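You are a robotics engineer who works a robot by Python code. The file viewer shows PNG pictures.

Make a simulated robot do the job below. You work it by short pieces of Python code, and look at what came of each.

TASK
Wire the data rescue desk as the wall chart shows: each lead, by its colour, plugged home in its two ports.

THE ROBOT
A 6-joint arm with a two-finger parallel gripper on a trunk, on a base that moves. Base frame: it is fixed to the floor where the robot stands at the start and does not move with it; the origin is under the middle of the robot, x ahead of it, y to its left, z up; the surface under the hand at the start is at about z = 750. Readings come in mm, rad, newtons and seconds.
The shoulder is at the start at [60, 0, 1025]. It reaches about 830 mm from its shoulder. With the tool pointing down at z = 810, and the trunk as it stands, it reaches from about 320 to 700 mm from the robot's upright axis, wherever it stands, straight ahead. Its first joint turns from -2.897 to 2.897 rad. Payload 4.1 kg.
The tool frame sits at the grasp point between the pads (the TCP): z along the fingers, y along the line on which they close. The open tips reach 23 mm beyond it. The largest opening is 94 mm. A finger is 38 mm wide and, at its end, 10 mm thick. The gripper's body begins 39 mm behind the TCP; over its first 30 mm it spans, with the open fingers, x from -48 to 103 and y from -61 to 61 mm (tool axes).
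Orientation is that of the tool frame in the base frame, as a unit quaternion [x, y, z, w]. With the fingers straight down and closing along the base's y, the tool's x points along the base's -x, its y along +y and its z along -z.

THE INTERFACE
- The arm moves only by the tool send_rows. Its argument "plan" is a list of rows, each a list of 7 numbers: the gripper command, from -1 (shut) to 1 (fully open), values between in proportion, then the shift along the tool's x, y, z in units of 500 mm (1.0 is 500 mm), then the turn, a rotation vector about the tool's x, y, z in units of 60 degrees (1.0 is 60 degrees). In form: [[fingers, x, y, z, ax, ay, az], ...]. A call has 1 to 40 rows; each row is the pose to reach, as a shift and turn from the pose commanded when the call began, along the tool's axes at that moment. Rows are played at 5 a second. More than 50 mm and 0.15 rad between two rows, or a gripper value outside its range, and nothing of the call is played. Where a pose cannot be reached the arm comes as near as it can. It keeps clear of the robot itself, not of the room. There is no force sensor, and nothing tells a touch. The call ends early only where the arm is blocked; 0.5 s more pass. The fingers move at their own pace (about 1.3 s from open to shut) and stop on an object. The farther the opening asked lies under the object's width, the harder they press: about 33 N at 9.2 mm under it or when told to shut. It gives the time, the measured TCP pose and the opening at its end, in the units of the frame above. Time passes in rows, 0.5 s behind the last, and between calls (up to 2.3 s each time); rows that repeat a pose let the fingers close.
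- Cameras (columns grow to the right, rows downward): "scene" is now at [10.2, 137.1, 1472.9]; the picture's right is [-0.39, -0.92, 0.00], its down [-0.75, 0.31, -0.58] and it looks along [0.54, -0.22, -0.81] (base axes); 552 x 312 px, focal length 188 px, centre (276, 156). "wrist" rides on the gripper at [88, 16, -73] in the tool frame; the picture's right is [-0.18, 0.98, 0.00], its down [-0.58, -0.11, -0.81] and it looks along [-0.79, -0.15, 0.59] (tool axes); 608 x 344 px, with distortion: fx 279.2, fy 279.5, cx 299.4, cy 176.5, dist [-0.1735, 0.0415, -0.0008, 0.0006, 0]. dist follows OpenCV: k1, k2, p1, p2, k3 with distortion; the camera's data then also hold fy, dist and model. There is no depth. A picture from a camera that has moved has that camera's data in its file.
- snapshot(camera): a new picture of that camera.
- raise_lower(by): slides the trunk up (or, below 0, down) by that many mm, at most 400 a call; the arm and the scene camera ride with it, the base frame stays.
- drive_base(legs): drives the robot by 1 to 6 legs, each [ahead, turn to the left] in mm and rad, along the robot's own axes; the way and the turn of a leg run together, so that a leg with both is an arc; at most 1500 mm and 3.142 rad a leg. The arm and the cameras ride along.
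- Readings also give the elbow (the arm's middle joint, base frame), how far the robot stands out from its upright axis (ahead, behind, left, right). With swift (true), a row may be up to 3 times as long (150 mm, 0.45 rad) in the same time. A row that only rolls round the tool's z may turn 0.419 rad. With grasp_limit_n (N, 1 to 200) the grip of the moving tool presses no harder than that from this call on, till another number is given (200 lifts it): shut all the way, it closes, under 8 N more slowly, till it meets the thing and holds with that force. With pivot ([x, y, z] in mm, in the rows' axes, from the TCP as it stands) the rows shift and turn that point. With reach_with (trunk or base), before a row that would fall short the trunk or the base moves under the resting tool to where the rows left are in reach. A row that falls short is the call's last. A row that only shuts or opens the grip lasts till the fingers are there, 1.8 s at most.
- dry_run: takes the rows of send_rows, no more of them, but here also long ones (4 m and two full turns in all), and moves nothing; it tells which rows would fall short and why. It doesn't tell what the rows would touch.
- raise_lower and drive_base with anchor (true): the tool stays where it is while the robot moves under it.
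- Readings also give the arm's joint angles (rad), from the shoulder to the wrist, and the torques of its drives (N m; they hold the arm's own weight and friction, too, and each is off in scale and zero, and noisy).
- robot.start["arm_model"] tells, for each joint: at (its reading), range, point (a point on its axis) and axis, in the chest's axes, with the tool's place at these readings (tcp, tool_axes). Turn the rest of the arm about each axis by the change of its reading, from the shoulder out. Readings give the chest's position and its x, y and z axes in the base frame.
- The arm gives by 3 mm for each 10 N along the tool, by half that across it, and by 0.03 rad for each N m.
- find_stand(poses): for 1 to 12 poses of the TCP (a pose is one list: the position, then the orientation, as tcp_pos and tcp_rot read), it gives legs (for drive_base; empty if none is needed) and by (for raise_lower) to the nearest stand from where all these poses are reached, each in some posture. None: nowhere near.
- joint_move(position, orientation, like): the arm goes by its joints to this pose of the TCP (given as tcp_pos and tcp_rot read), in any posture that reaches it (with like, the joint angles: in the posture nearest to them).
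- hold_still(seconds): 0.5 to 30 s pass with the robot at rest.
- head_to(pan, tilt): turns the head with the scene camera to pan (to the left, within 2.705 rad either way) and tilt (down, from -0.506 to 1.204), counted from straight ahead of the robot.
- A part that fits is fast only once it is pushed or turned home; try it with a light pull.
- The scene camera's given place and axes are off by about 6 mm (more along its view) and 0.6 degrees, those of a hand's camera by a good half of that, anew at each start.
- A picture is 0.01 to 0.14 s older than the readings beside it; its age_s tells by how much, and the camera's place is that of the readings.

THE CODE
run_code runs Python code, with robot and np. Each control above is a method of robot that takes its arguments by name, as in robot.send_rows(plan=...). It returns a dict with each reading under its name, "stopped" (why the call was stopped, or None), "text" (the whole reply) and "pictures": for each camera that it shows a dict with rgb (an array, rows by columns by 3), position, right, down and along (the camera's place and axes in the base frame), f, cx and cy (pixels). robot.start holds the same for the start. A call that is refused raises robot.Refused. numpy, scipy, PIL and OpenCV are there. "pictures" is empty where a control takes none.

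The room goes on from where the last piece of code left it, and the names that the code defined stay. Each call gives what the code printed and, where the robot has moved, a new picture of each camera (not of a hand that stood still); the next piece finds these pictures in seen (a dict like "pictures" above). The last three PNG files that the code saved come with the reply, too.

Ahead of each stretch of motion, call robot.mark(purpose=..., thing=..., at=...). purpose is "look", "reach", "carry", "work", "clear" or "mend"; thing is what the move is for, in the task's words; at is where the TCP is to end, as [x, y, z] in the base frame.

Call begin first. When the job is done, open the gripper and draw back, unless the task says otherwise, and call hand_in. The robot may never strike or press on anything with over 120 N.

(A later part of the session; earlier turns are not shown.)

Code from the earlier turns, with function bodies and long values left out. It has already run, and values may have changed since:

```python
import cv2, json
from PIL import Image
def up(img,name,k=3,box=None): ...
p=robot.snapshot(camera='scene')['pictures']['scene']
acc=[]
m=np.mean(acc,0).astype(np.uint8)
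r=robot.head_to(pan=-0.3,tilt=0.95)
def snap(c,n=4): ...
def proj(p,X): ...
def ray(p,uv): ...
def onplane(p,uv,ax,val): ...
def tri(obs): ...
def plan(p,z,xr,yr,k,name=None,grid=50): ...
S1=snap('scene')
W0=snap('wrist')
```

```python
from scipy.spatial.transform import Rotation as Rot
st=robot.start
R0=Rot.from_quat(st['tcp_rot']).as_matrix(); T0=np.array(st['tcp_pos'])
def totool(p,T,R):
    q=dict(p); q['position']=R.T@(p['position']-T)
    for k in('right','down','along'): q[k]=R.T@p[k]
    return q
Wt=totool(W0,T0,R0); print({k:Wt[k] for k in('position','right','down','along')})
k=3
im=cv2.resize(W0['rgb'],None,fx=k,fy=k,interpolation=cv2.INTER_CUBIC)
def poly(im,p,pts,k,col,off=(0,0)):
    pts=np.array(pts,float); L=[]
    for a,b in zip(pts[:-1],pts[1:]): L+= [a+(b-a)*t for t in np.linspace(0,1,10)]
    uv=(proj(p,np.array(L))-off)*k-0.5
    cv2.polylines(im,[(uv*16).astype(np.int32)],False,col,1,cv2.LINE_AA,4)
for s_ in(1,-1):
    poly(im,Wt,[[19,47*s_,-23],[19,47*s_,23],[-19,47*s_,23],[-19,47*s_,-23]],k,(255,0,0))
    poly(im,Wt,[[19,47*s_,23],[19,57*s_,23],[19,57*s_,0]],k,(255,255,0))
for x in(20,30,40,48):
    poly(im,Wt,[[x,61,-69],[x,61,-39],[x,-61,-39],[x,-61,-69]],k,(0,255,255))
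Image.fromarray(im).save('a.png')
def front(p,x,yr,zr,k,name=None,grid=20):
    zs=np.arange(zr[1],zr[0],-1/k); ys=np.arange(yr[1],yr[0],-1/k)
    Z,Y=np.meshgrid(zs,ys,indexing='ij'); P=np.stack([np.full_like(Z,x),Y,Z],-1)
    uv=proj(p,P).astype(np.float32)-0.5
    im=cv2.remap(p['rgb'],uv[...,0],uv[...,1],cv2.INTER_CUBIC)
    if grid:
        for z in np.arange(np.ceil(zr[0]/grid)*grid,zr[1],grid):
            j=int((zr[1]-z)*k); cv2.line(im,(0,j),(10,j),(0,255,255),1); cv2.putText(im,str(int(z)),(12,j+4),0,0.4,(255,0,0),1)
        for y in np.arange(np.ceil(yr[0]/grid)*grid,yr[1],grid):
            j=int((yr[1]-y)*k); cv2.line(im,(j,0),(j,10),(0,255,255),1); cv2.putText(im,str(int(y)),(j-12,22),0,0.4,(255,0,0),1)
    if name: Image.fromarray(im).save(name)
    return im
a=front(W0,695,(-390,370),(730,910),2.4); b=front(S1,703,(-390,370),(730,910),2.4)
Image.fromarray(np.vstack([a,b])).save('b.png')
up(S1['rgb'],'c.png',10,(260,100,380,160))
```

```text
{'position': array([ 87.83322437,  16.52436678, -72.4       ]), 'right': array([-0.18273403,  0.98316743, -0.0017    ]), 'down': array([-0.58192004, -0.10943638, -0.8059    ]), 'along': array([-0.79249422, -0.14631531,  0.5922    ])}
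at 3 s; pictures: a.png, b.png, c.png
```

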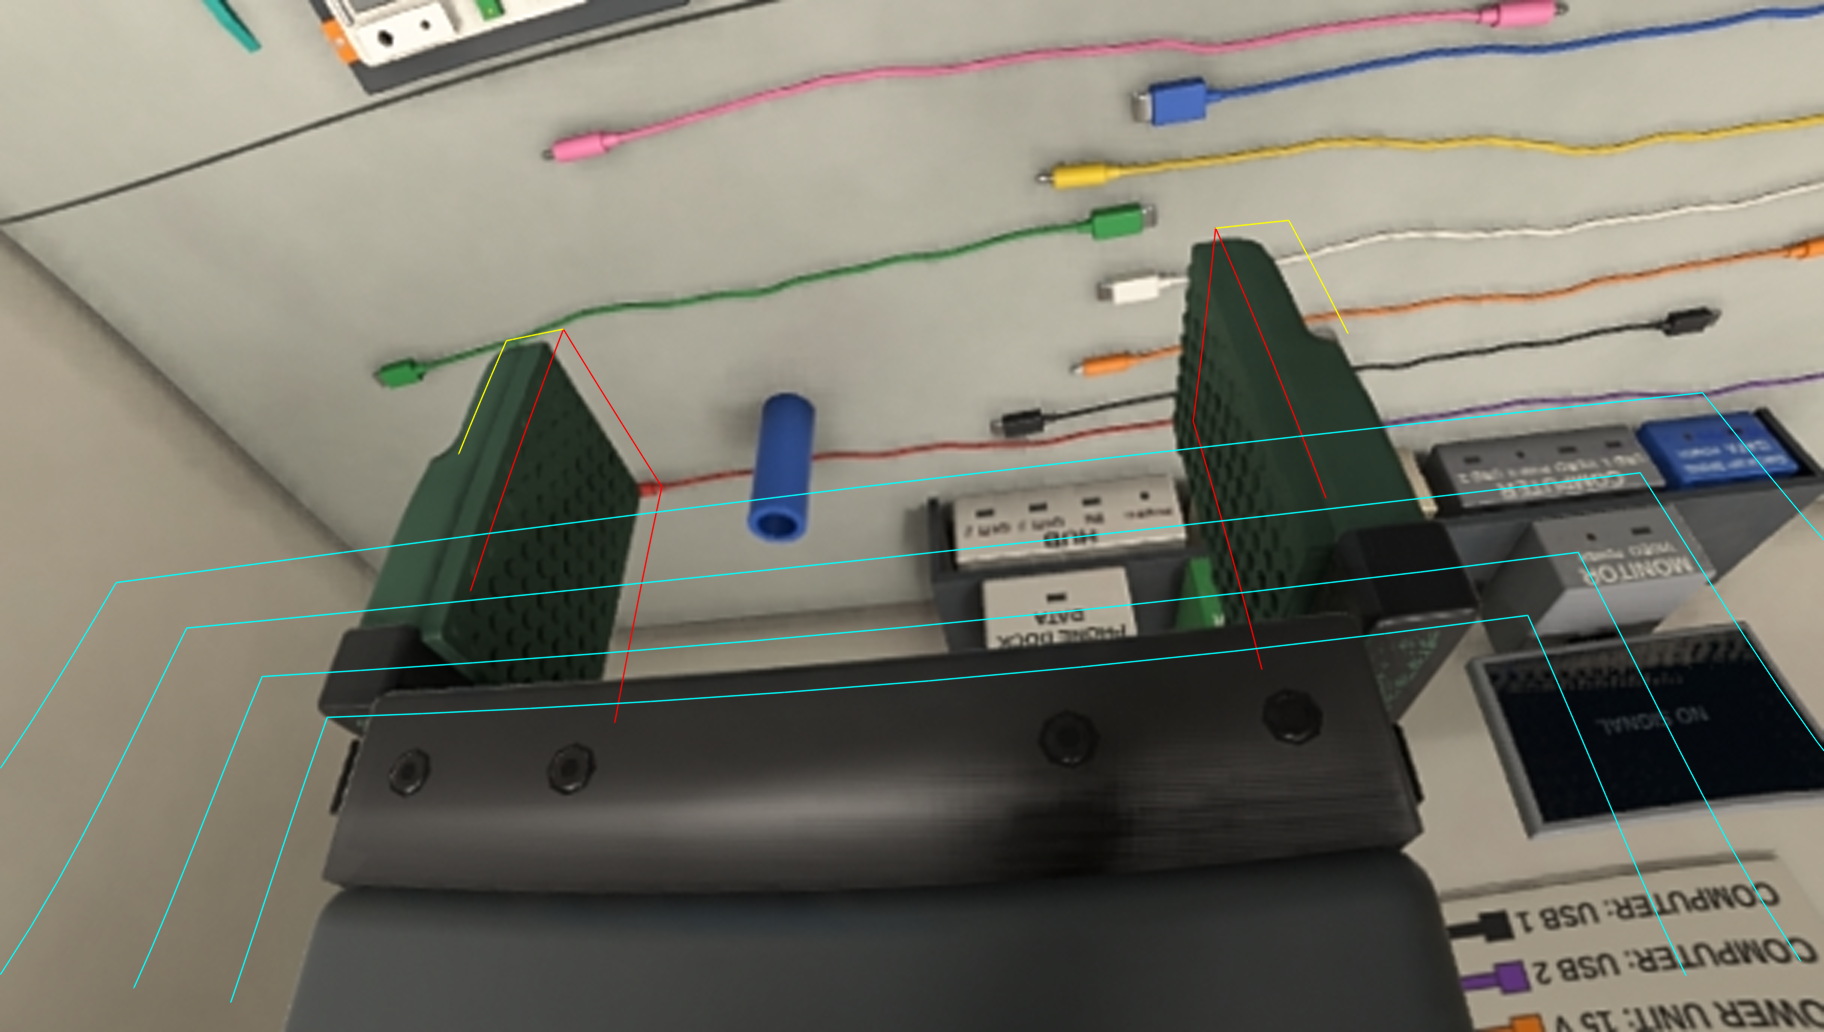

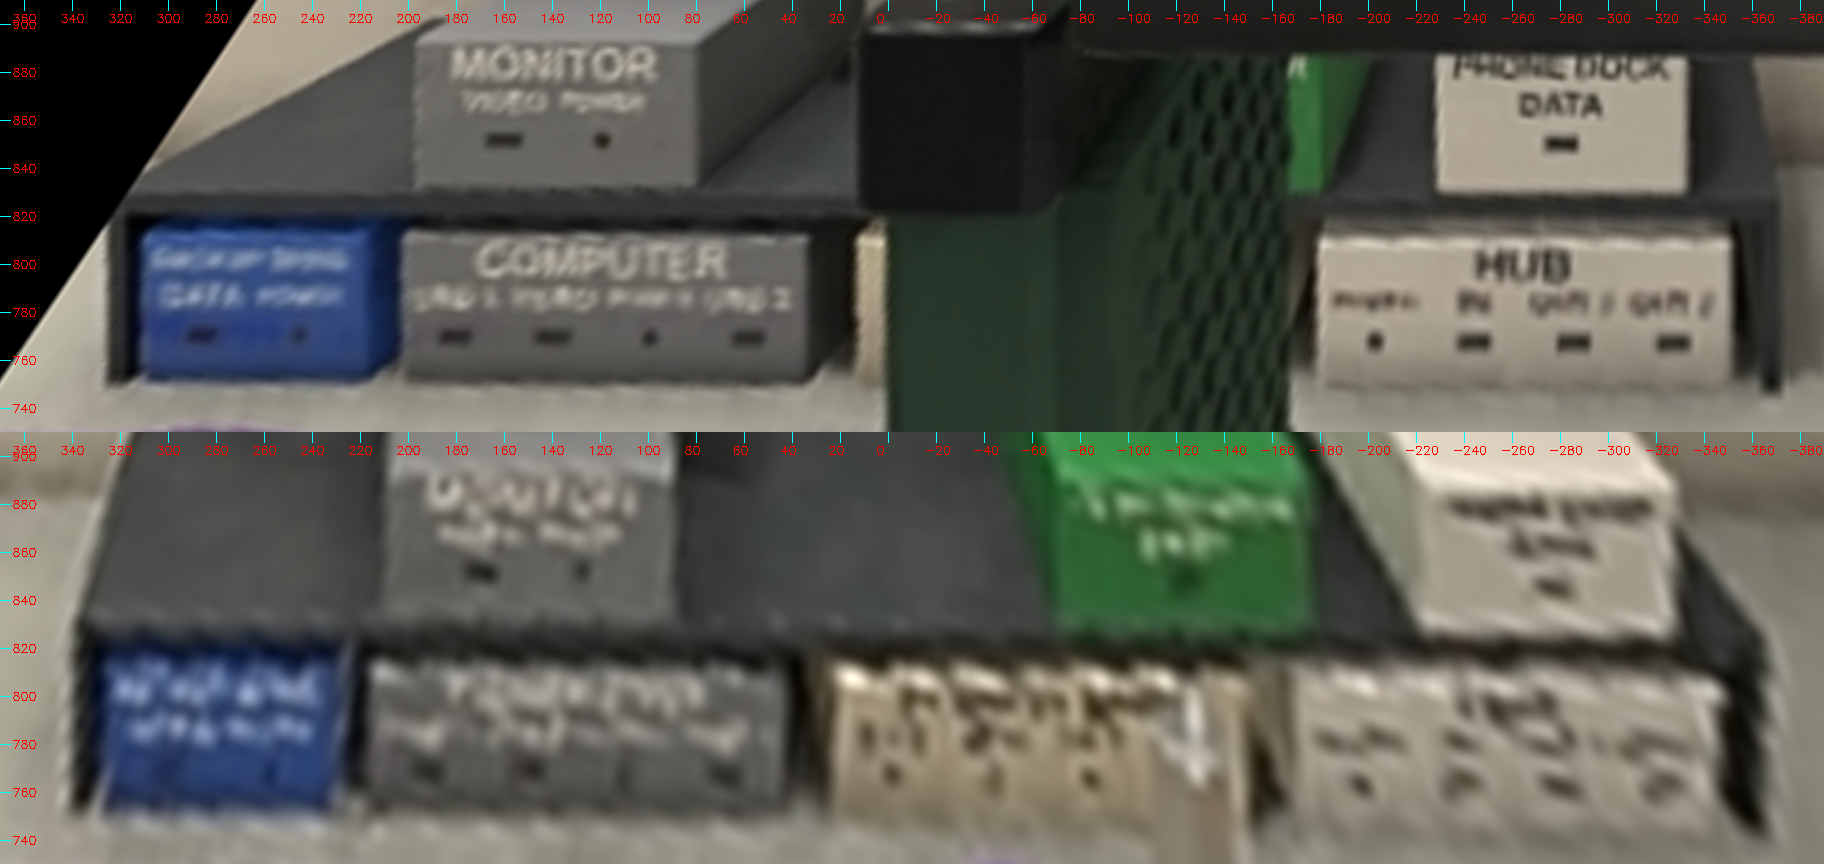

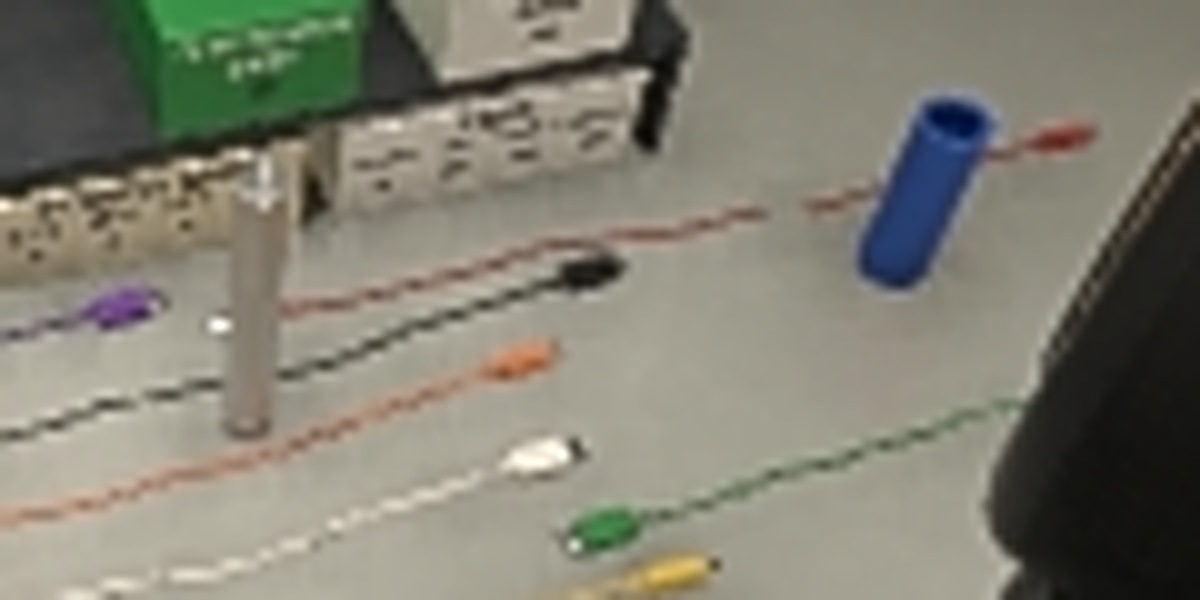

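```python
from scipy.optimize import least_squares
AM=st['arm_model']
JI=[0,1,3,4,5,6]
def fk(q,chest):
    R=np.eye(3);t=np.zeros(3);pts=[]
    for j,i in enumerate(JI):
        a=np.array(AM['axis'][i]);a=a/np.linalg.norm(a);p=np.array(AM['point'][i])
        Rj=Rot.from_rotvec(a*(q[j]-AM['at'][i])).as_matrix()
        pts.append(R@p+t+chest)
        t=R@(p-Rj@p)+t;R=R@Rj
    return R@np.array(AM['tcp'])+t+chest,R@np.array(AM['tool_axes']).T,pts
LO=np.array([AM['range'][i][0] for i in JI]);HI=np.array([AM['range'][i][1] for i in JI])
def ik(T,R,chest,q0=None):
    if q0 is None:
        a=-np.arctan2(T[1],T[0]-60-chest[0]); q0=np.array([a,0.7,1.5,0,0.9,0])
    def f(q):
        t,r,_=fk(q,chest); return np.r_[t-T,200*Rot.from_matrix(r@R.T).as_rotvec()]
    s=least_squares(f,np.clip(q0,LO+1e-3,HI-1e-3),bounds=(LO,HI)); return s.x,np.linalg.norm(s.fun)
RD=np.diag([-1.,1,-1])
def ori(h,th,roll=0):
    # heading h (deg) of the plug, fingers leaning forward by th, roll about the plug axis
    return Rot.from_euler('z',h,degrees=True).as_matrix()@Rot.from_euler('x',roll,degrees=True).as_matrix()@Rot.from_euler('y',-th,degrees=True).as_matrix()@RD
print(ori(0,20).round(2))
poses={'purL':([668,440,775],90,15),'pinkL':([357,-27,775],90,15),'pinkR':([353,-495,775],-90,15),'blueL':([367,280,775],90,15),'blueR':([387,-185,775],-90,15),
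'out2':([672,-326,788],0,15),'bdata':([672,287,788],0,15),'pu':([672,-50,788],0,15),'dock':([672,-280,870],0,15),'rod':([571,-80,895],0,0),'park':([545,-530,895],-45,0),'grnR':([477,-705,775],-90,15)}
for bx in(100,130):
  for zc in(1025,1100):
    print(bx,zc)
    for n,(T,h,th) in poses.items():
        q,e=ik(np.array(T,float),ori(h,th),np.array([bx,0,zc])); print('  ',n,q.round(2),round(e,1))
plan(S1,752,(280,880),(250,800),2,'a.png')
up(S1['rgb'],'b.png',10,(120,120,220,200))
```

```text
[[-0.94  0.    0.34]
 [ 0.    1.    0.  ]
 [-0.34  0.   -0.94]]
100 1025
   purL [-0.66  1.45  0.48  0.24  1.07 -1.01] 0.0
   pinkL [ 0.36  0.54  2.57  0.9   0.32 -2.83] 23.1
   pinkR [ 1.17  0.87  1.64 -0.27  0.4   0.64] 0.0
   blueL [-0.85  0.58  2.33  1.41  0.17 -2.11] 0.0
   blueR [ 0.55  0.53  2.49 -1.65  0.22  2.65] 0.0
   out2 [ 0.61  1.05  1.23  0.24  0.66 -0.79] 0.0
   bdata [-0.55  0.99  1.35 -0.25  0.59  0.74] 0.0
   pu [ 0.11  0.8   1.74  0.08  0.34 -0.18] 0.0
   dock [ 0.54  0.81  1.4   0.2   0.72 -0.68] 0.0
   rod [ 0.19  0.43  1.96  0.    0.75 -0.19] 0.0
   park [ 0.94  1.38  0.22  0.    1.53 -0.16] 2.7
   grnR [ 1.13  1.58  0.22 -0.13  0.91  0.49] 64.7
100 1100
   purL [-0.66  1.69  0.22  0.24  1.06 -1.01] 6.3
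   pinkL [ 0.32  0.8   2.46  1.11  0.22 -3.  ] 32.2
   pinkR [ 1.17  1.06  1.56 -0.36  0.3   0.74] 0.0
   blueL [-0.85  0.84  2.24  2.25  0.22 -2.97] 0.0
   blueR [ 0.54  0.82  2.35 -1.97  0.26  3.  ] 13.0
   out2 [ 0.61  1.22  1.14  0.27  0.58 -0.82] 0.0
   bdata [-0.55  1.16  1.27 -0.29  0.5   0.79] 0.0
   pu [ 0.11  0.99  1.67  0.13  0.22 -0.23] 0.0
   dock [ 0.54  0.96  1.38  0.24  0.59 -0.73] 0.0
   rod [ 0.19  0.6   1.97  0.    0.57 -0.19] 0.0
   park [ 0.94  1.5   0.22  0.    1.41 -0.16] 1.9
   grnR [ 1.13  1.69  0.22 -0.14  0.78  0.51] 75.7
130 1025
   purL [-0.69  1.27  0.82  0.26  0.9  -1.03] 0.0
   pinkL [ 0.42  0.58  2.57  0.8   0.35 -2.8 ] 42.6
   pinkR [ 1.22  0.85  1.69 -0.25  0.36  0.57] 0.0
   blueL [-0.92  0.56  2.4   1.74  0.16 -2.37] 0.0
   blueR [ 0.61  0.51  2.57 -1.95  0.23  2.9 ] 0.8
   out2 [ 0.64  0.98  1.37  0.28  0.6  -0.86] 0.0
   bdata [-0.58  0.92  1.49 -0.29  0.53  0.81] 0.0
   pu [ 0.11  0.74  1.87  0.11  0.27 -0.22] 0.0
   dock [ 0.57  0.74  1.53  0.23  0.66 -0.74] 0.0
   rod [ 0.21  0.36  2.08  0.    0.71 -0.21] 0.0
   park [ 0.98  1.17  0.63  0.    1.34 -0.2 ] 0.0
   grnR [ 1.16  1.58  0.22 -0.12  0.93  0.45] 54.8
130 1100
   purL [-0.69  1.48  0.65  0.27  0.86 -1.04] 0.0
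   pinkL [ 0.36  0.79  2.52  1.06  0.2  -3.  ] 41.9
   pinkR [ 1.22  1.04  1.61 -0.35  0.26  0.68] 0.0
   blueL [-0.92  0.84  2.3  -0.66 -0.26  0.01] 0.0
   blueR [ 0.6   0.8   2.4  -2.03  0.27  3.  ] 21.2
   out2 [ 0.64  1.15  1.29  0.32  0.51 -0.91] 0.0
   bdata [-0.58  1.1   1.41 -0.35  0.43  0.88] 0.0
   pu [ 0.11  0.94  1.8   0.2   0.15 -0.31] 0.0
   dock [ 0.57  0.89  1.51  0.28  0.53 -0.8 ] 0.0
   rod [ 0.21  0.55  2.09  0.    0.51 -0.21] 0.0
   park [ 0.98  1.28  0.65  0.    1.22 -0.2 ] 0.0
   grnR [ 1.16  1.69  0.22 -0.13  0.8   0.47] 65.7
at 3 s; pictures: a.png, b.png
```

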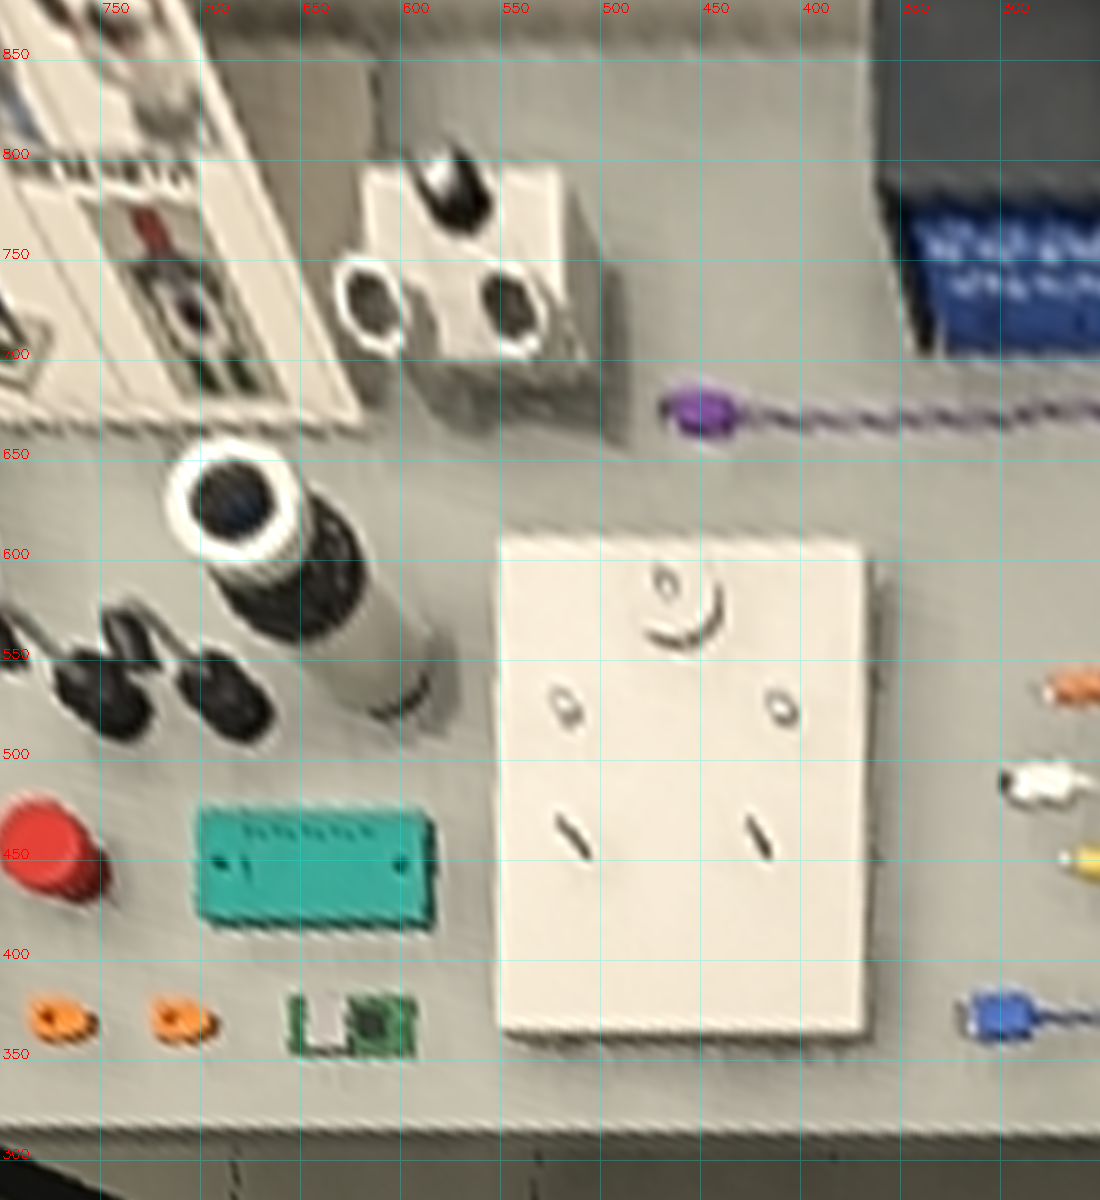

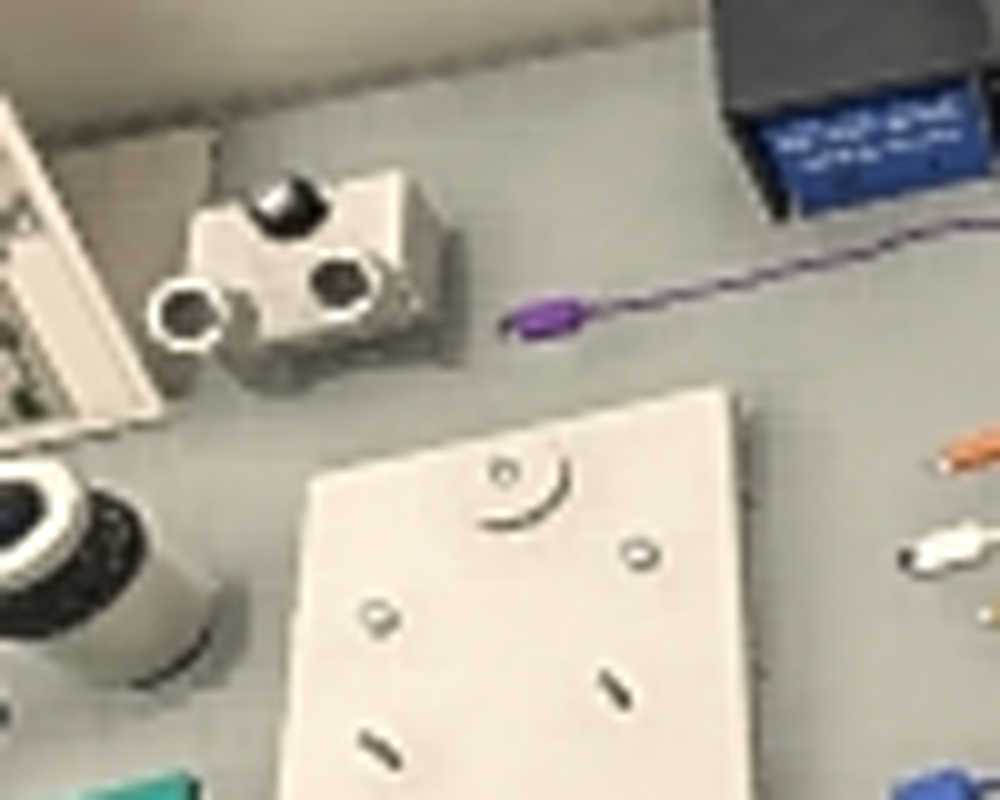

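```python
from scipy.spatial.transform import Slerp
from scipy.interpolate import PchipInterpolator
G={'r':None,'g':94.0}
LOG=[]
def upd(r):
    G['r']=r; G['T']=np.array(r['tcp_pos'],float); G['R']=Rot.from_quat(r['tcp_rot']).as_matrix(); return r
def eul(R):
    h,th,roll=None,None,None
    a=Rot.from_matrix(R@RD).as_euler('ZXY',degrees=True); return np.array([a[0],-a[2],a[1]]) # heading, tilt, roll
def show():
    r=G['r']; print('t',r['time'],'tcp',r['tcp_pos'],'h/tilt/roll',eul(G['R']).round(2),'open',r['opening'],'q',r['joint angles'],'chest',r['chest position'],'stopped',r['stopped'])
def gcmd(mm): return float(np.clip(mm/94.0*2-1,-1,1))
def path(wps,v=42,w=0.135,ease=True,T0=None,R0=None,g0=None,vend=None):
    # wps: list of (pos,R,grip_mm); smooth path through them; returns list of (pos,R,g)
    T0=G['T'] if T0 is None else T0; R0=G['R'] if R0 is None else R0; g0=G['g'] if g0 is None else g0
    P=[np.array(T0,float)]+[np.array(x[0],float) for x in wps]; Rs=[R0]+[x[1] for x in wps]; gs=[g0]+[x[2] for x in wps]
    d=[max(np.linalg.norm(P[i+1]-P[i])/v,Rot.from_matrix(Rs[i].T@Rs[i+1]).magnitude()/w,1e-3) for i in range(len(wps))]
    s=np.r_[0,np.cumsum(d)]
    fP=PchipInterpolator(s,np.array(P)); fR=Slerp(s,Rot.from_matrix(np.array(Rs)))
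    ss=np.linspace(0,s[-1],800); PP=fP(ss); RR=fR(ss)
    dl=np.maximum(np.linalg.norm(np.diff(PP,axis=0),axis=1)/v,(RR[:-1].inv()*RR[1:]).magnitude()/w)+1e-9
    L=np.r_[0,np.cumsum(dl)]; tot=L[-1]
    if ease and tot>1.5:
        n=int(np.ceil(tot+1.6)); sp=np.ones(n); sp[0]=0.5; sp[-1]=0.25; sp[-2]=min(sp[-2],0.65)
    else:
        n=max(1,int(np.ceil(tot-1e-6))); sp=np.ones(n)
    u=np.cumsum(sp)/sp.sum()*tot; si=np.clip(np.interp(u,L,ss),0,s[-1])
    return [(fP(x),fR(x).as_matrix(),float(np.interp(x,s,gs))) for x in si]
def rows_of(pts,T0,R0):
    return [[gcmd(g)]+list(R0.T@(p-T0)/500)+list(Rot.from_matrix(R0.T@R).as_rotvec()/(np.pi/3)) for p,R,g in pts]
def play(pts,base=None,dry=False,**kw):
    T0,R0=(G['T'],G['R']) if base is None else base
    if dry:
        for i in range(0,len(pts),40):
            print(robot.dry_run(plan=[[float(x) for x in r] for r in rows_of(pts[i:i+40],T0,R0)])['text'])
        return
    for i in range(0,len(pts),40):
        ch=pts[i:i+40]
        r=upd(robot.send_rows(plan=[[float(x) for x in r] for r in rows_of(ch,T0,R0)],**kw))
        T0,R0=ch[-1][0],ch[-1][1]; G['g']=ch[-1][2]; G['cT']=T0; G['cR']=R0
        if r['stopped']: print('STOPPED',r['stopped'],r['text']); break
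    show(); return r
def go(wps,dry=False,**kw):
    pk={k:kw.pop(k) for k in('v','w','ease') if k in kw}
    return play(path(wps,**pk),dry=dry,**kw)
def wsnap(tag,n=3):
    p=snap('wrist',n); p['T']=G['T'].copy(); p['R']=G['R'].copy(); p['tag']=tag; p['open']=G['r']['opening']; LOG.append(p); return p
W0['T']=T0;W0['R']=R0;W0['tag']='start';LOG.append(W0)
def wv(p,name='a.png',k=3):
    up(p['rgb'][::-1,::-1].copy(),name,k)
robot.mark(purpose="reach",thing="grey rod in front of the power unit",at=[485,-68,930])
upd(robot.drive_base(legs=[[80,0]])); show()
upd(robot.raise_lower(by=-85)); show()
go([([485,-68,930],ori(-8,20),94)])
W=wsnap('prerod'); wv(W)
S=snap('scene'); up(S['rgb'],'b.png',3)
```

```text
t 4.0 tcp [336.4, -314.2, 1092.7] h/tilt/roll [-0.11 -0.    0.  ] open 94.2 q [1.009, 0.012, 0.0, 1.866, 0.0, 1.264, -1.009] chest [78.7, -0.8, 1023.8] stopped None
t 5.7 tcp [336.0, -315.7, 1006.5] h/tilt/roll [-0.11 -0.    0.  ] open 94.2 q [1.009, 0.012, 0.0, 1.866, 0.0, 1.264, -1.009] chest [77.9, -0.2, 939.9] stopped None
t 7.8 tcp [484.8, -66.1, 931.3] h/tilt/roll [-7.82 19.97 -0.14] open 94.2 q [0.199, -0.141, 0.0, 2.3, 0.031, 0.635, -0.086] chest [78.0, -0.1, 939.9] stopped None
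at 8 s; pictures: scene, wrist, a.png, b.png
```

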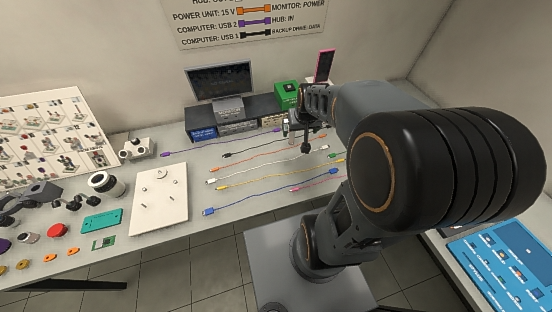

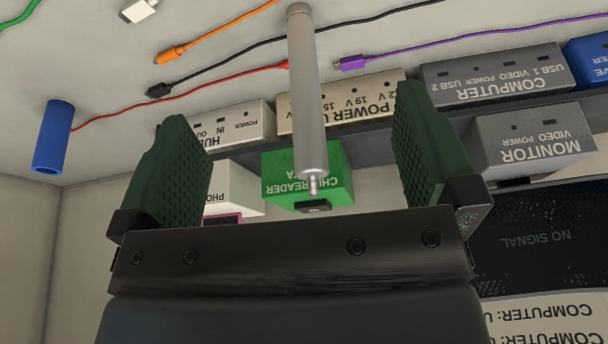

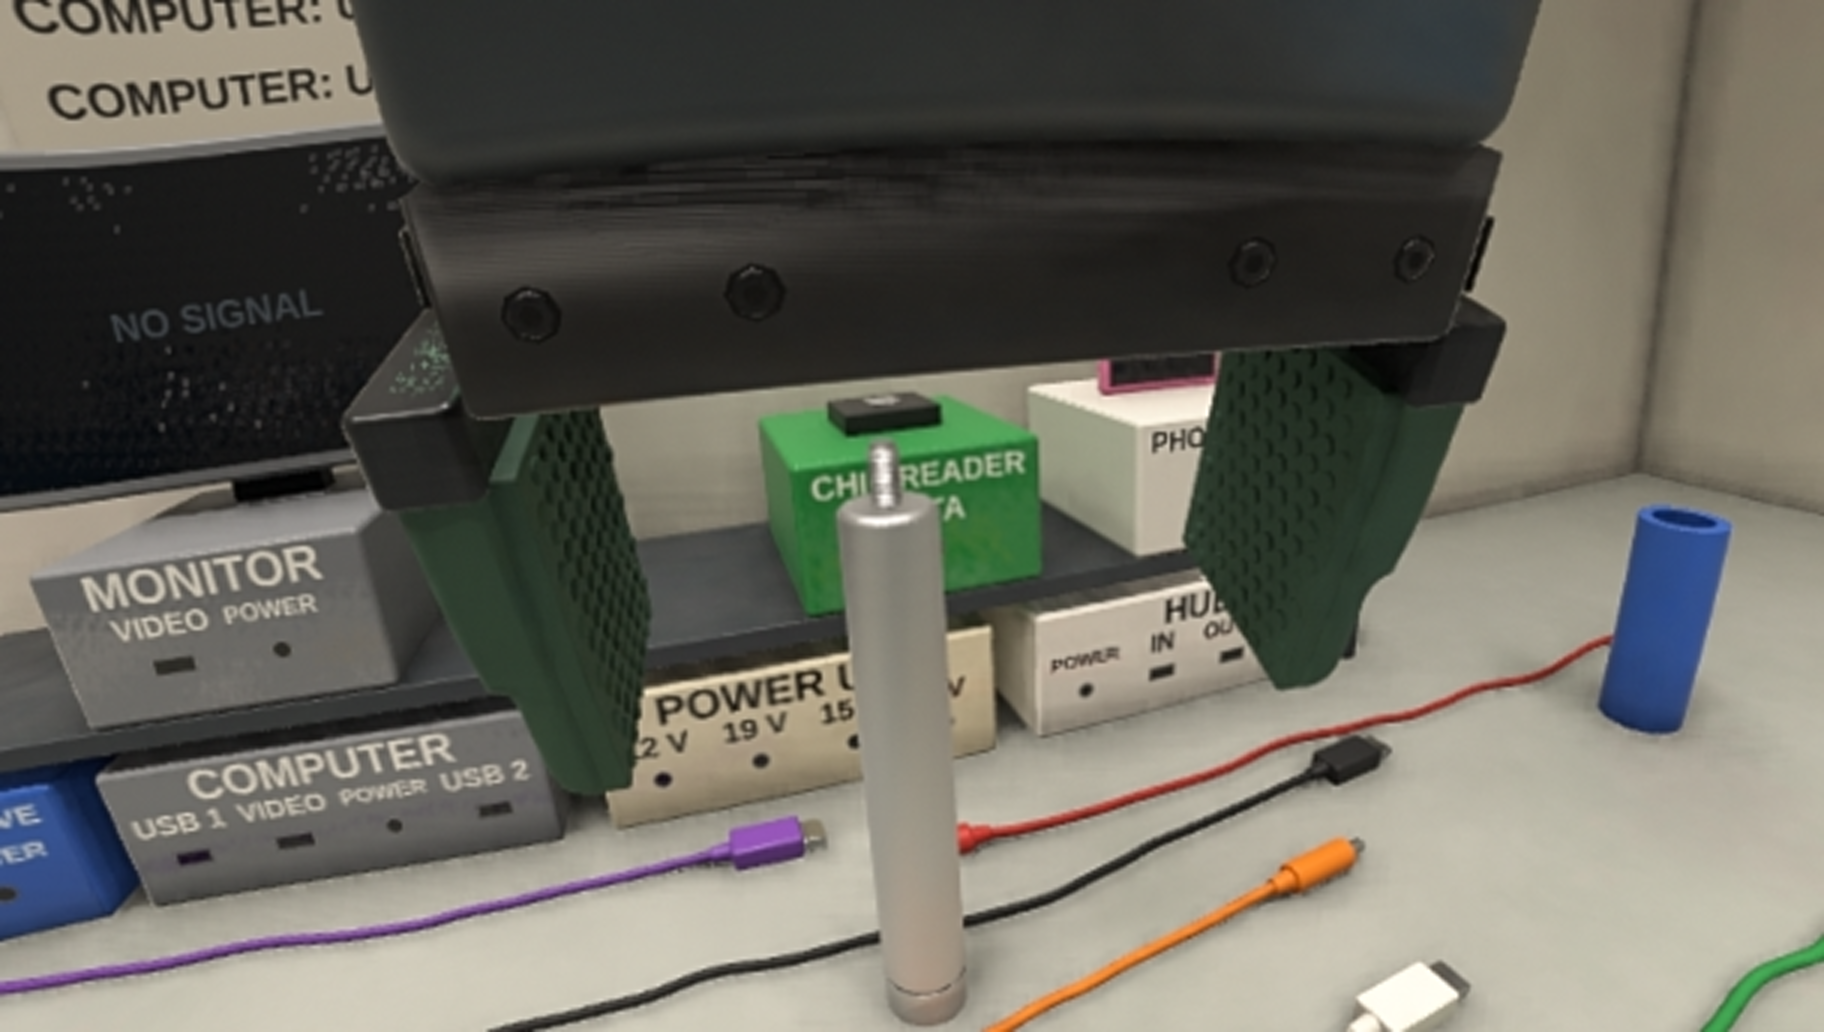

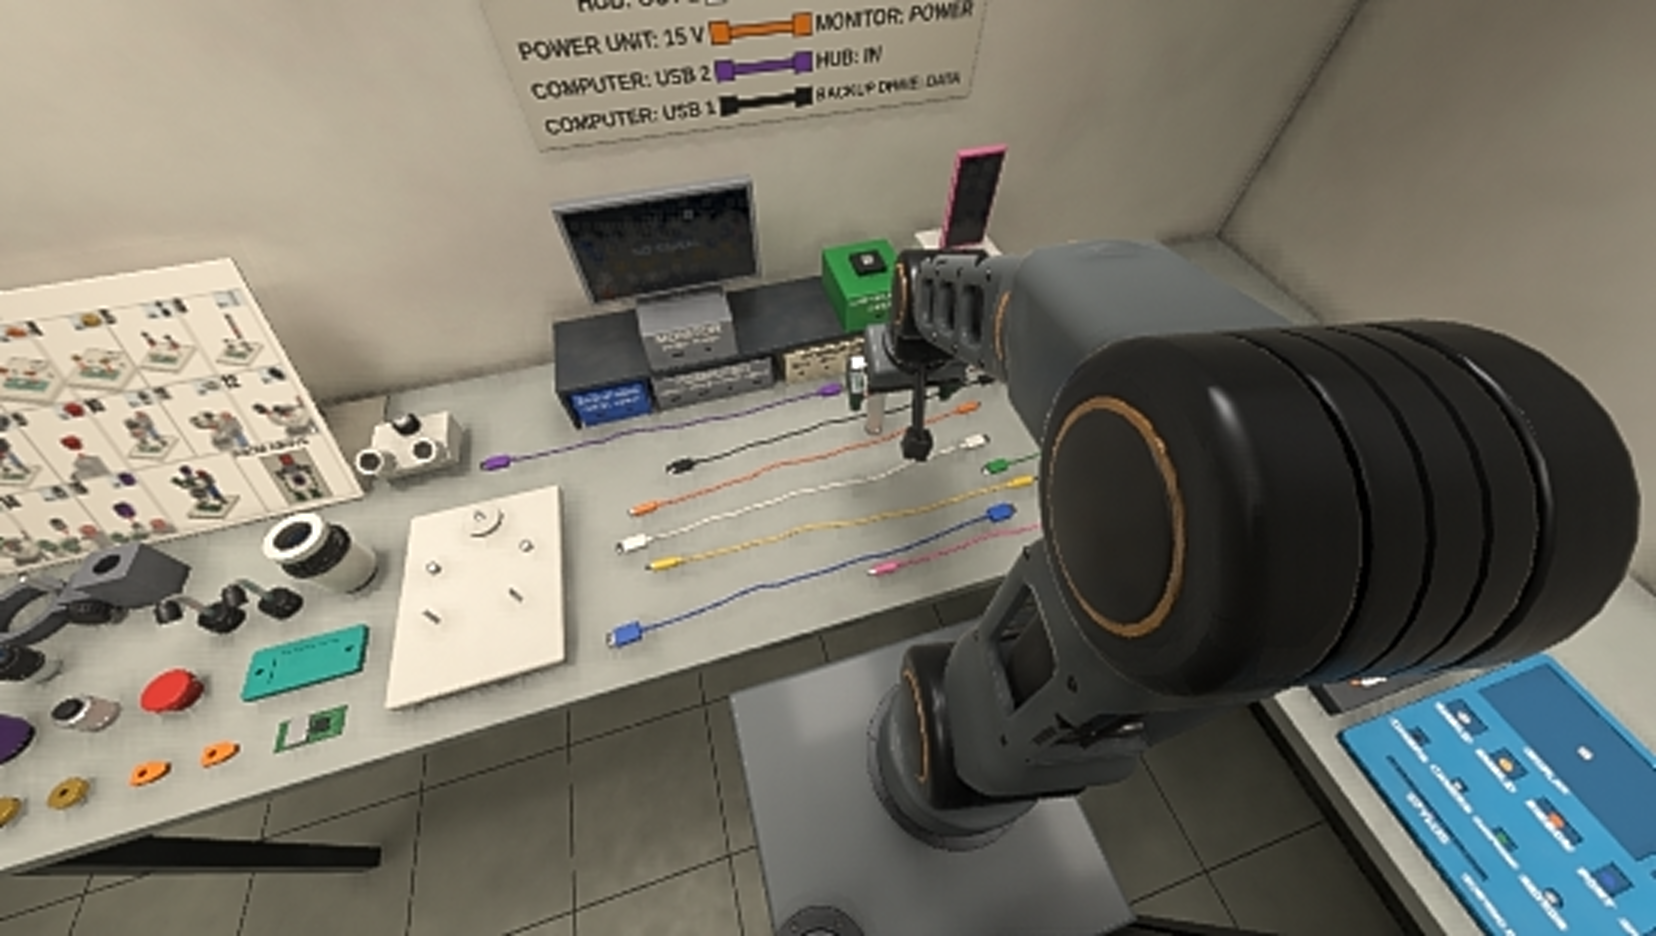

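```python
def rv(x,y,k=3): return np.array([608-x/k,344-y/k])
W1=W
b=onplane(W,rv(927,1000),2,750); print('base',b)
for nm,xy in(('shoulder',(887,508)),('pin',(882,445))):
    print(nm,onplane(W,rv(*xy),0,b[0]))
print('dia',np.linalg.norm(onplane(W,rv(838,520),0,b[0])-onplane(W,rv(938,512),0,b[0])))
print('blue tube',onplane(W,rv(1643,712),2,750))
# ports seen in both wrist pictures
print(tri([(W0,rv(679,535)),(W1,rv(1086,690))]))
print(tri([(W0,rv(732,530)),(W1,rv(1161,671))]))
print(tri([(W0,rv(351,572)),(W1,rv(494,808))]))
print(tri([(W0,rv(233,494)),(W1,rv(282,649))]))
print(tri([(W0,rv(802,606)),(W1,rv(1348,758))]))
print(totool(W1,W1['T'],W1['R'])['position'])
up(S['rgb'],'b.png',14,(270,70,350,165))
plan(W1,755,(480,720),(-330,150),3.5,'a.png',20)
```

```text
base [566.87351624 -81.71753936 750.        ]
shoulder [566.87351624 -81.84463034 911.69199035]
pin [566.87351624 -81.80974267 927.16516548]
dia 24.93242799748206
blue tube [ 570.7152154  -451.90809082  750.        ]
(array([ 693.92258869, -203.01486811,  768.86569121]), [array([-0.1, -0.3]), array([0.2, 0.4])])
(array([ 692.58232073, -243.96899717,  769.44811244]), [array([-0. , -0.1]), array([0.1, 0.1])])
(array([703.49552315,  64.66900205, 763.69975183]), [array([0.1, 0.3]), array([-0.3, -0.6])])
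(array([704.13218934, 127.010524  , 848.143694  ]), [array([0.7, 0.4]), array([-1.2, -0.9])])
(array([ 613.0375309 , -291.38915582,  753.55694496]), [array([-0.1, -0.7]), array([0.5, 1.1])])
[ 88.19248019  16.08694943 -72.94865658]
at 8 s; pictures: b.png, a.png
```

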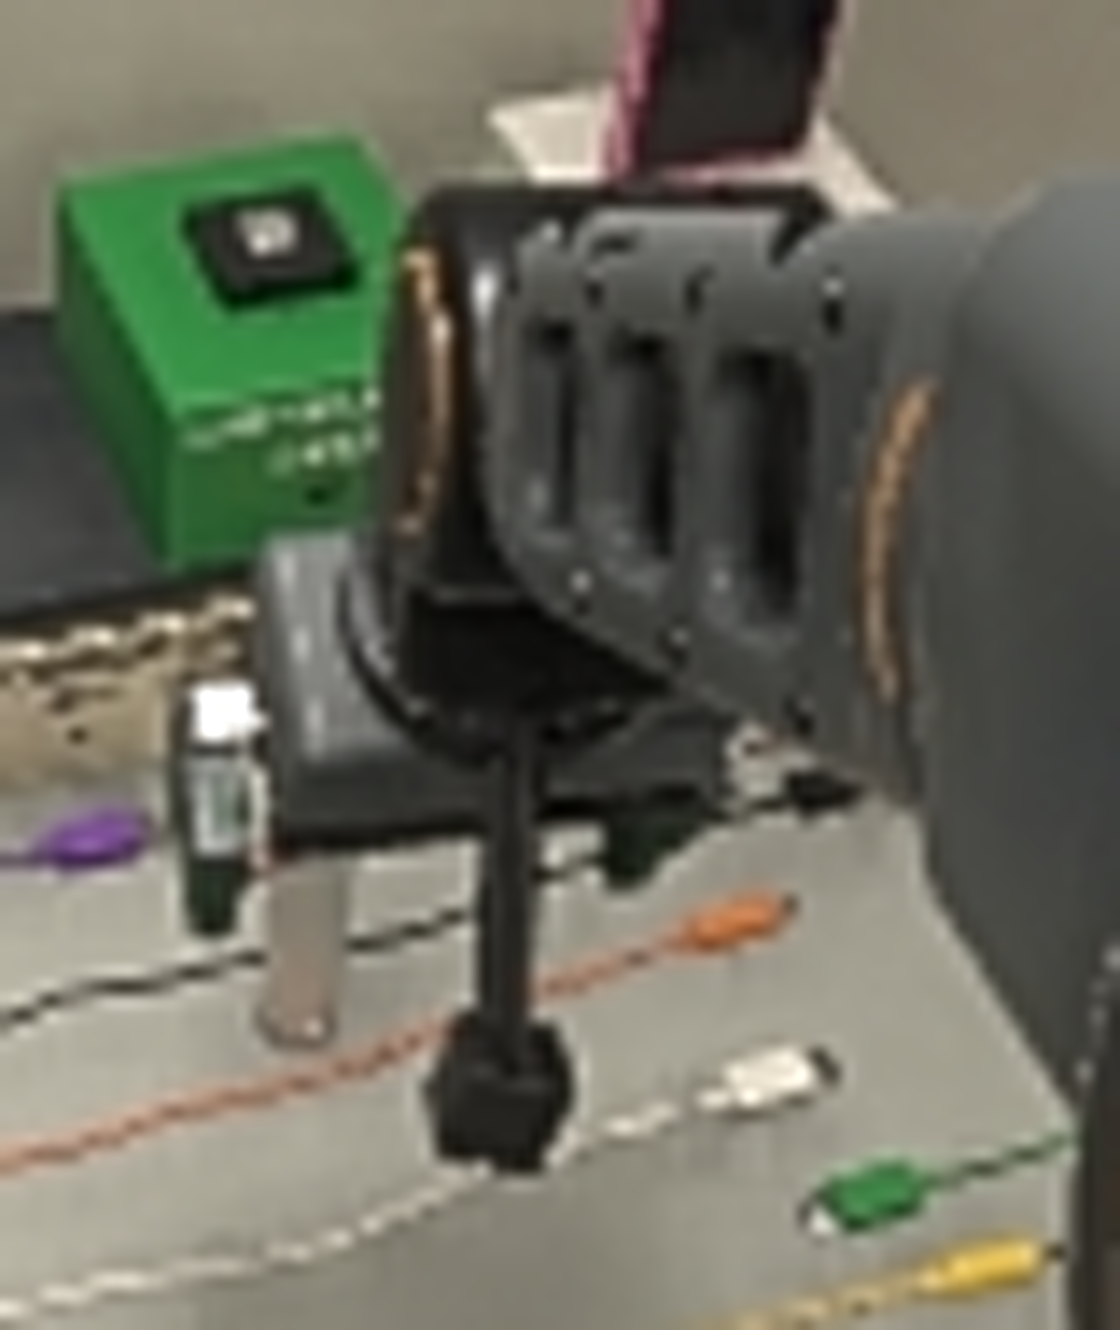

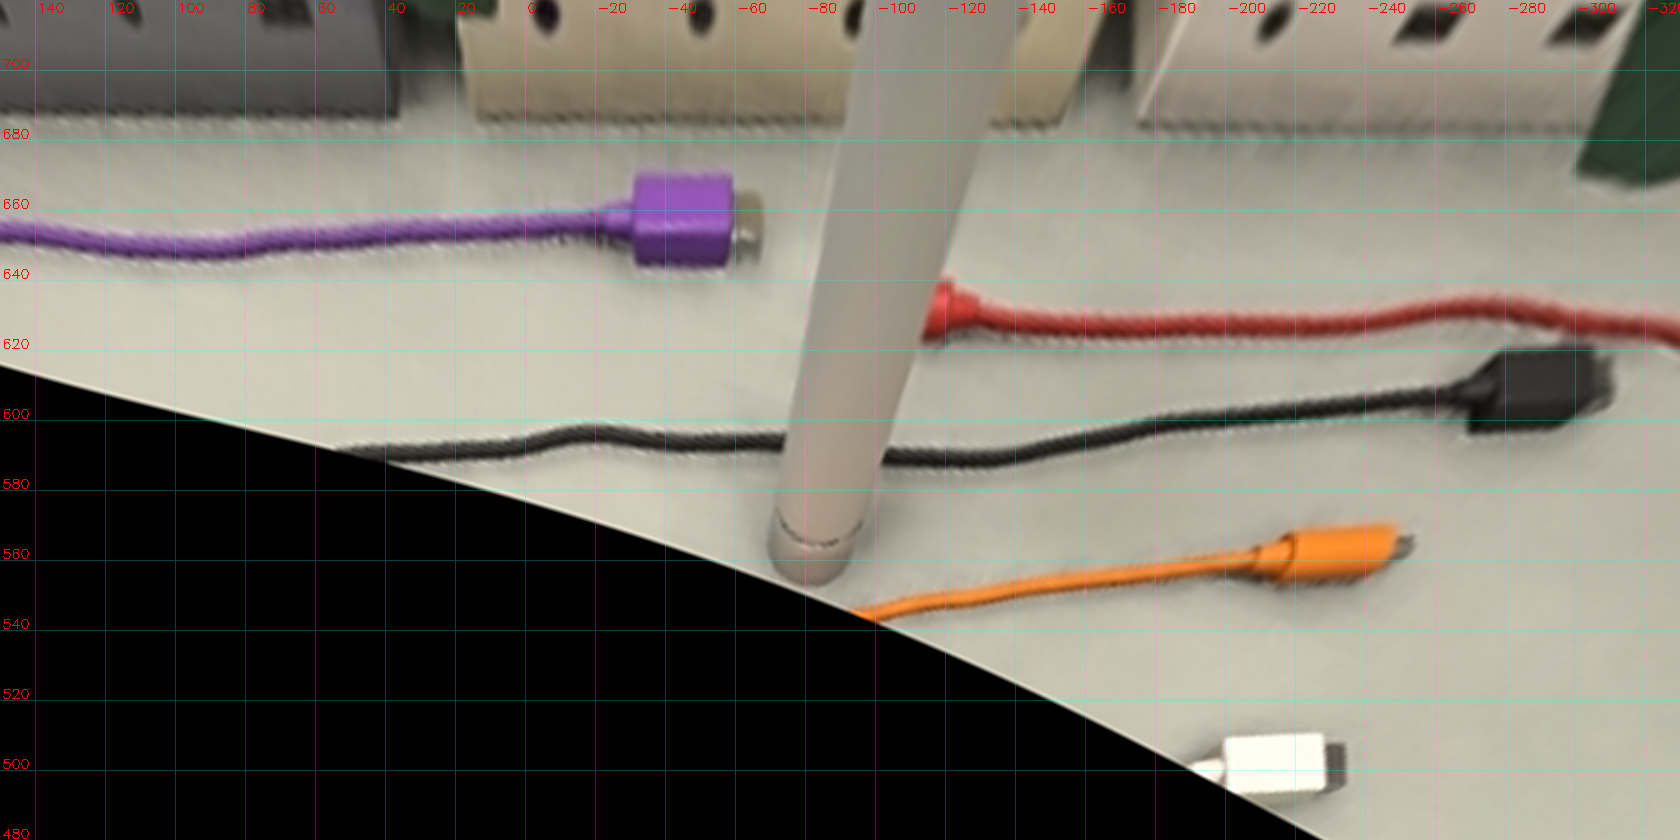

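```python
def cgo(wps,dry=False,**kw):
    pk={k:kw.pop(k) for k in('v','w','ease','extra') if k in kw}
    ex=pk.pop('extra',[])
    pts=path(wps,T0=G['cT'],R0=G['cR'],**pk)
    for g in ex: pts.append((pts[-1][0],pts[-1][1],g))
    return play(pts,base=(G['cT'],G['cR']),dry=dry,**kw)
def grip(mm,**kw):
    return play([(G['cT'],G['cR'],mm)],base=(G['cT'],G['cR']),**kw)
ROD=np.array([567,-79.5,893.])
robot.mark(purpose="reach",thing="grey rod in front of the power unit",at=list(ROD))
cgo([([530,-74,913],ori(-8,20),70),(ROD,ori(-8,20),50)],v=30)
W=wsnap('rod'); wv(W)
print(W['position'],totool(W,G['cT'],G['cR'])['position'],totool(W,G['T'],G['R'])['position'])
```

```text
t 9.2 tcp [566.3, -76.8, 893.9] h/tilt/roll [-7.71 19.97 -0.16] open 50.1 q [0.182, 0.171, 0.0, 2.073, 0.024, 0.546, -0.066] chest [77.9, -0.2, 939.9] stopped None
[463.  -45.3 931.9] [ 87.9450403   19.39316545 -73.40589227] [ 87.18462772  17.25363585 -72.1685024 ]
at 9 s; pictures: scene, wrist, a.png
```

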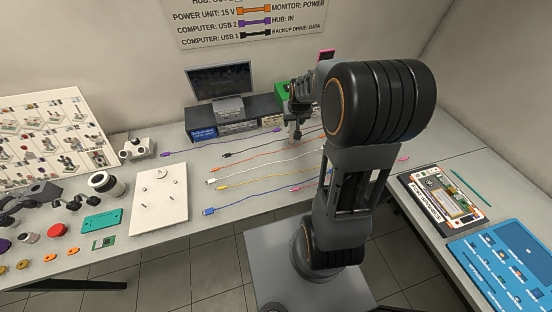

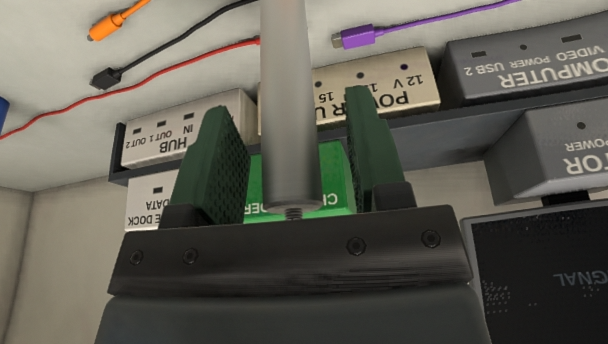

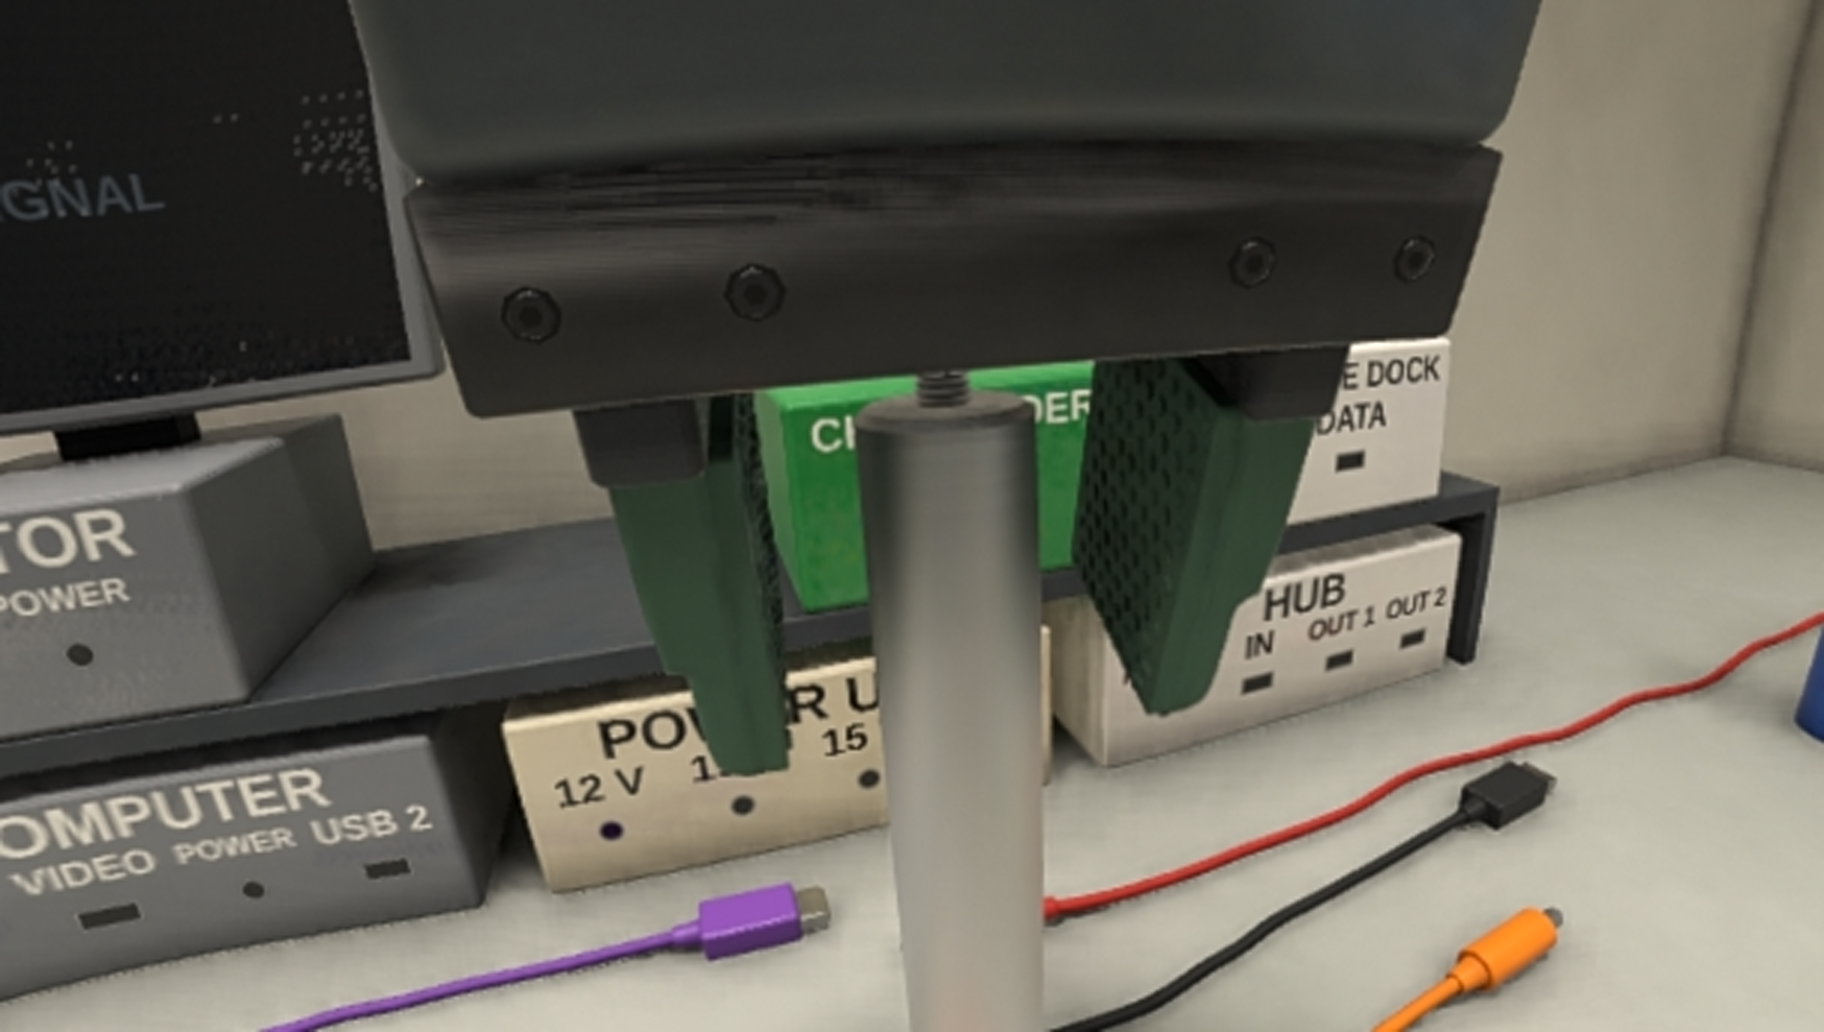

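```python
grip(0)
robot.mark(purpose="carry",thing="grey rod, stood aside for now",at=[548,-535,893])
PARK=np.array([548,-538,893.])
cgo([(ROD+[0,0,30],ori(-8,20),0),([545,-130,945],ori(-12,20),0),([492,-380,945],ori(-38,20),0),([495,-480,940],ori(-47,20),0),(PARK+[-8,6,28],ori(-50,20),0),(PARK+[0,0,6],ori(-50,20),0)],v=38)
W=wsnap('park'); wv(W)
S=snap('scene'); 
print(W['position'],totool(W,G['cT'],G['cR'])['position'],totool(W,G['T'],G['R'])['position'])
```

```text
t 10.1 tcp [566.4, -76.6, 893.9] h/tilt/roll [-7.71 19.97 -0.16] open 24.5 q [0.182, 0.171, 0.0, 2.073, 0.024, 0.546, -0.066] chest [77.9, -0.2, 939.9] stopped None
t 13.7 tcp [549.1, -535.7, 899.9] h/tilt/roll [-49.76  20.1   -0.08] open 24.5 q [0.922, 0.963, 0.0, 0.782, 0.021, 1.047, -0.061] chest [78.2, -0.4, 939.9] stopped None
[ 492.3 -443.4  939.2] [ 87.99231969  18.13903239 -74.80653166] [ 87.10584068  16.21600835 -73.75387172]
at 14 s; pictures: scene, wrist, a.png
```

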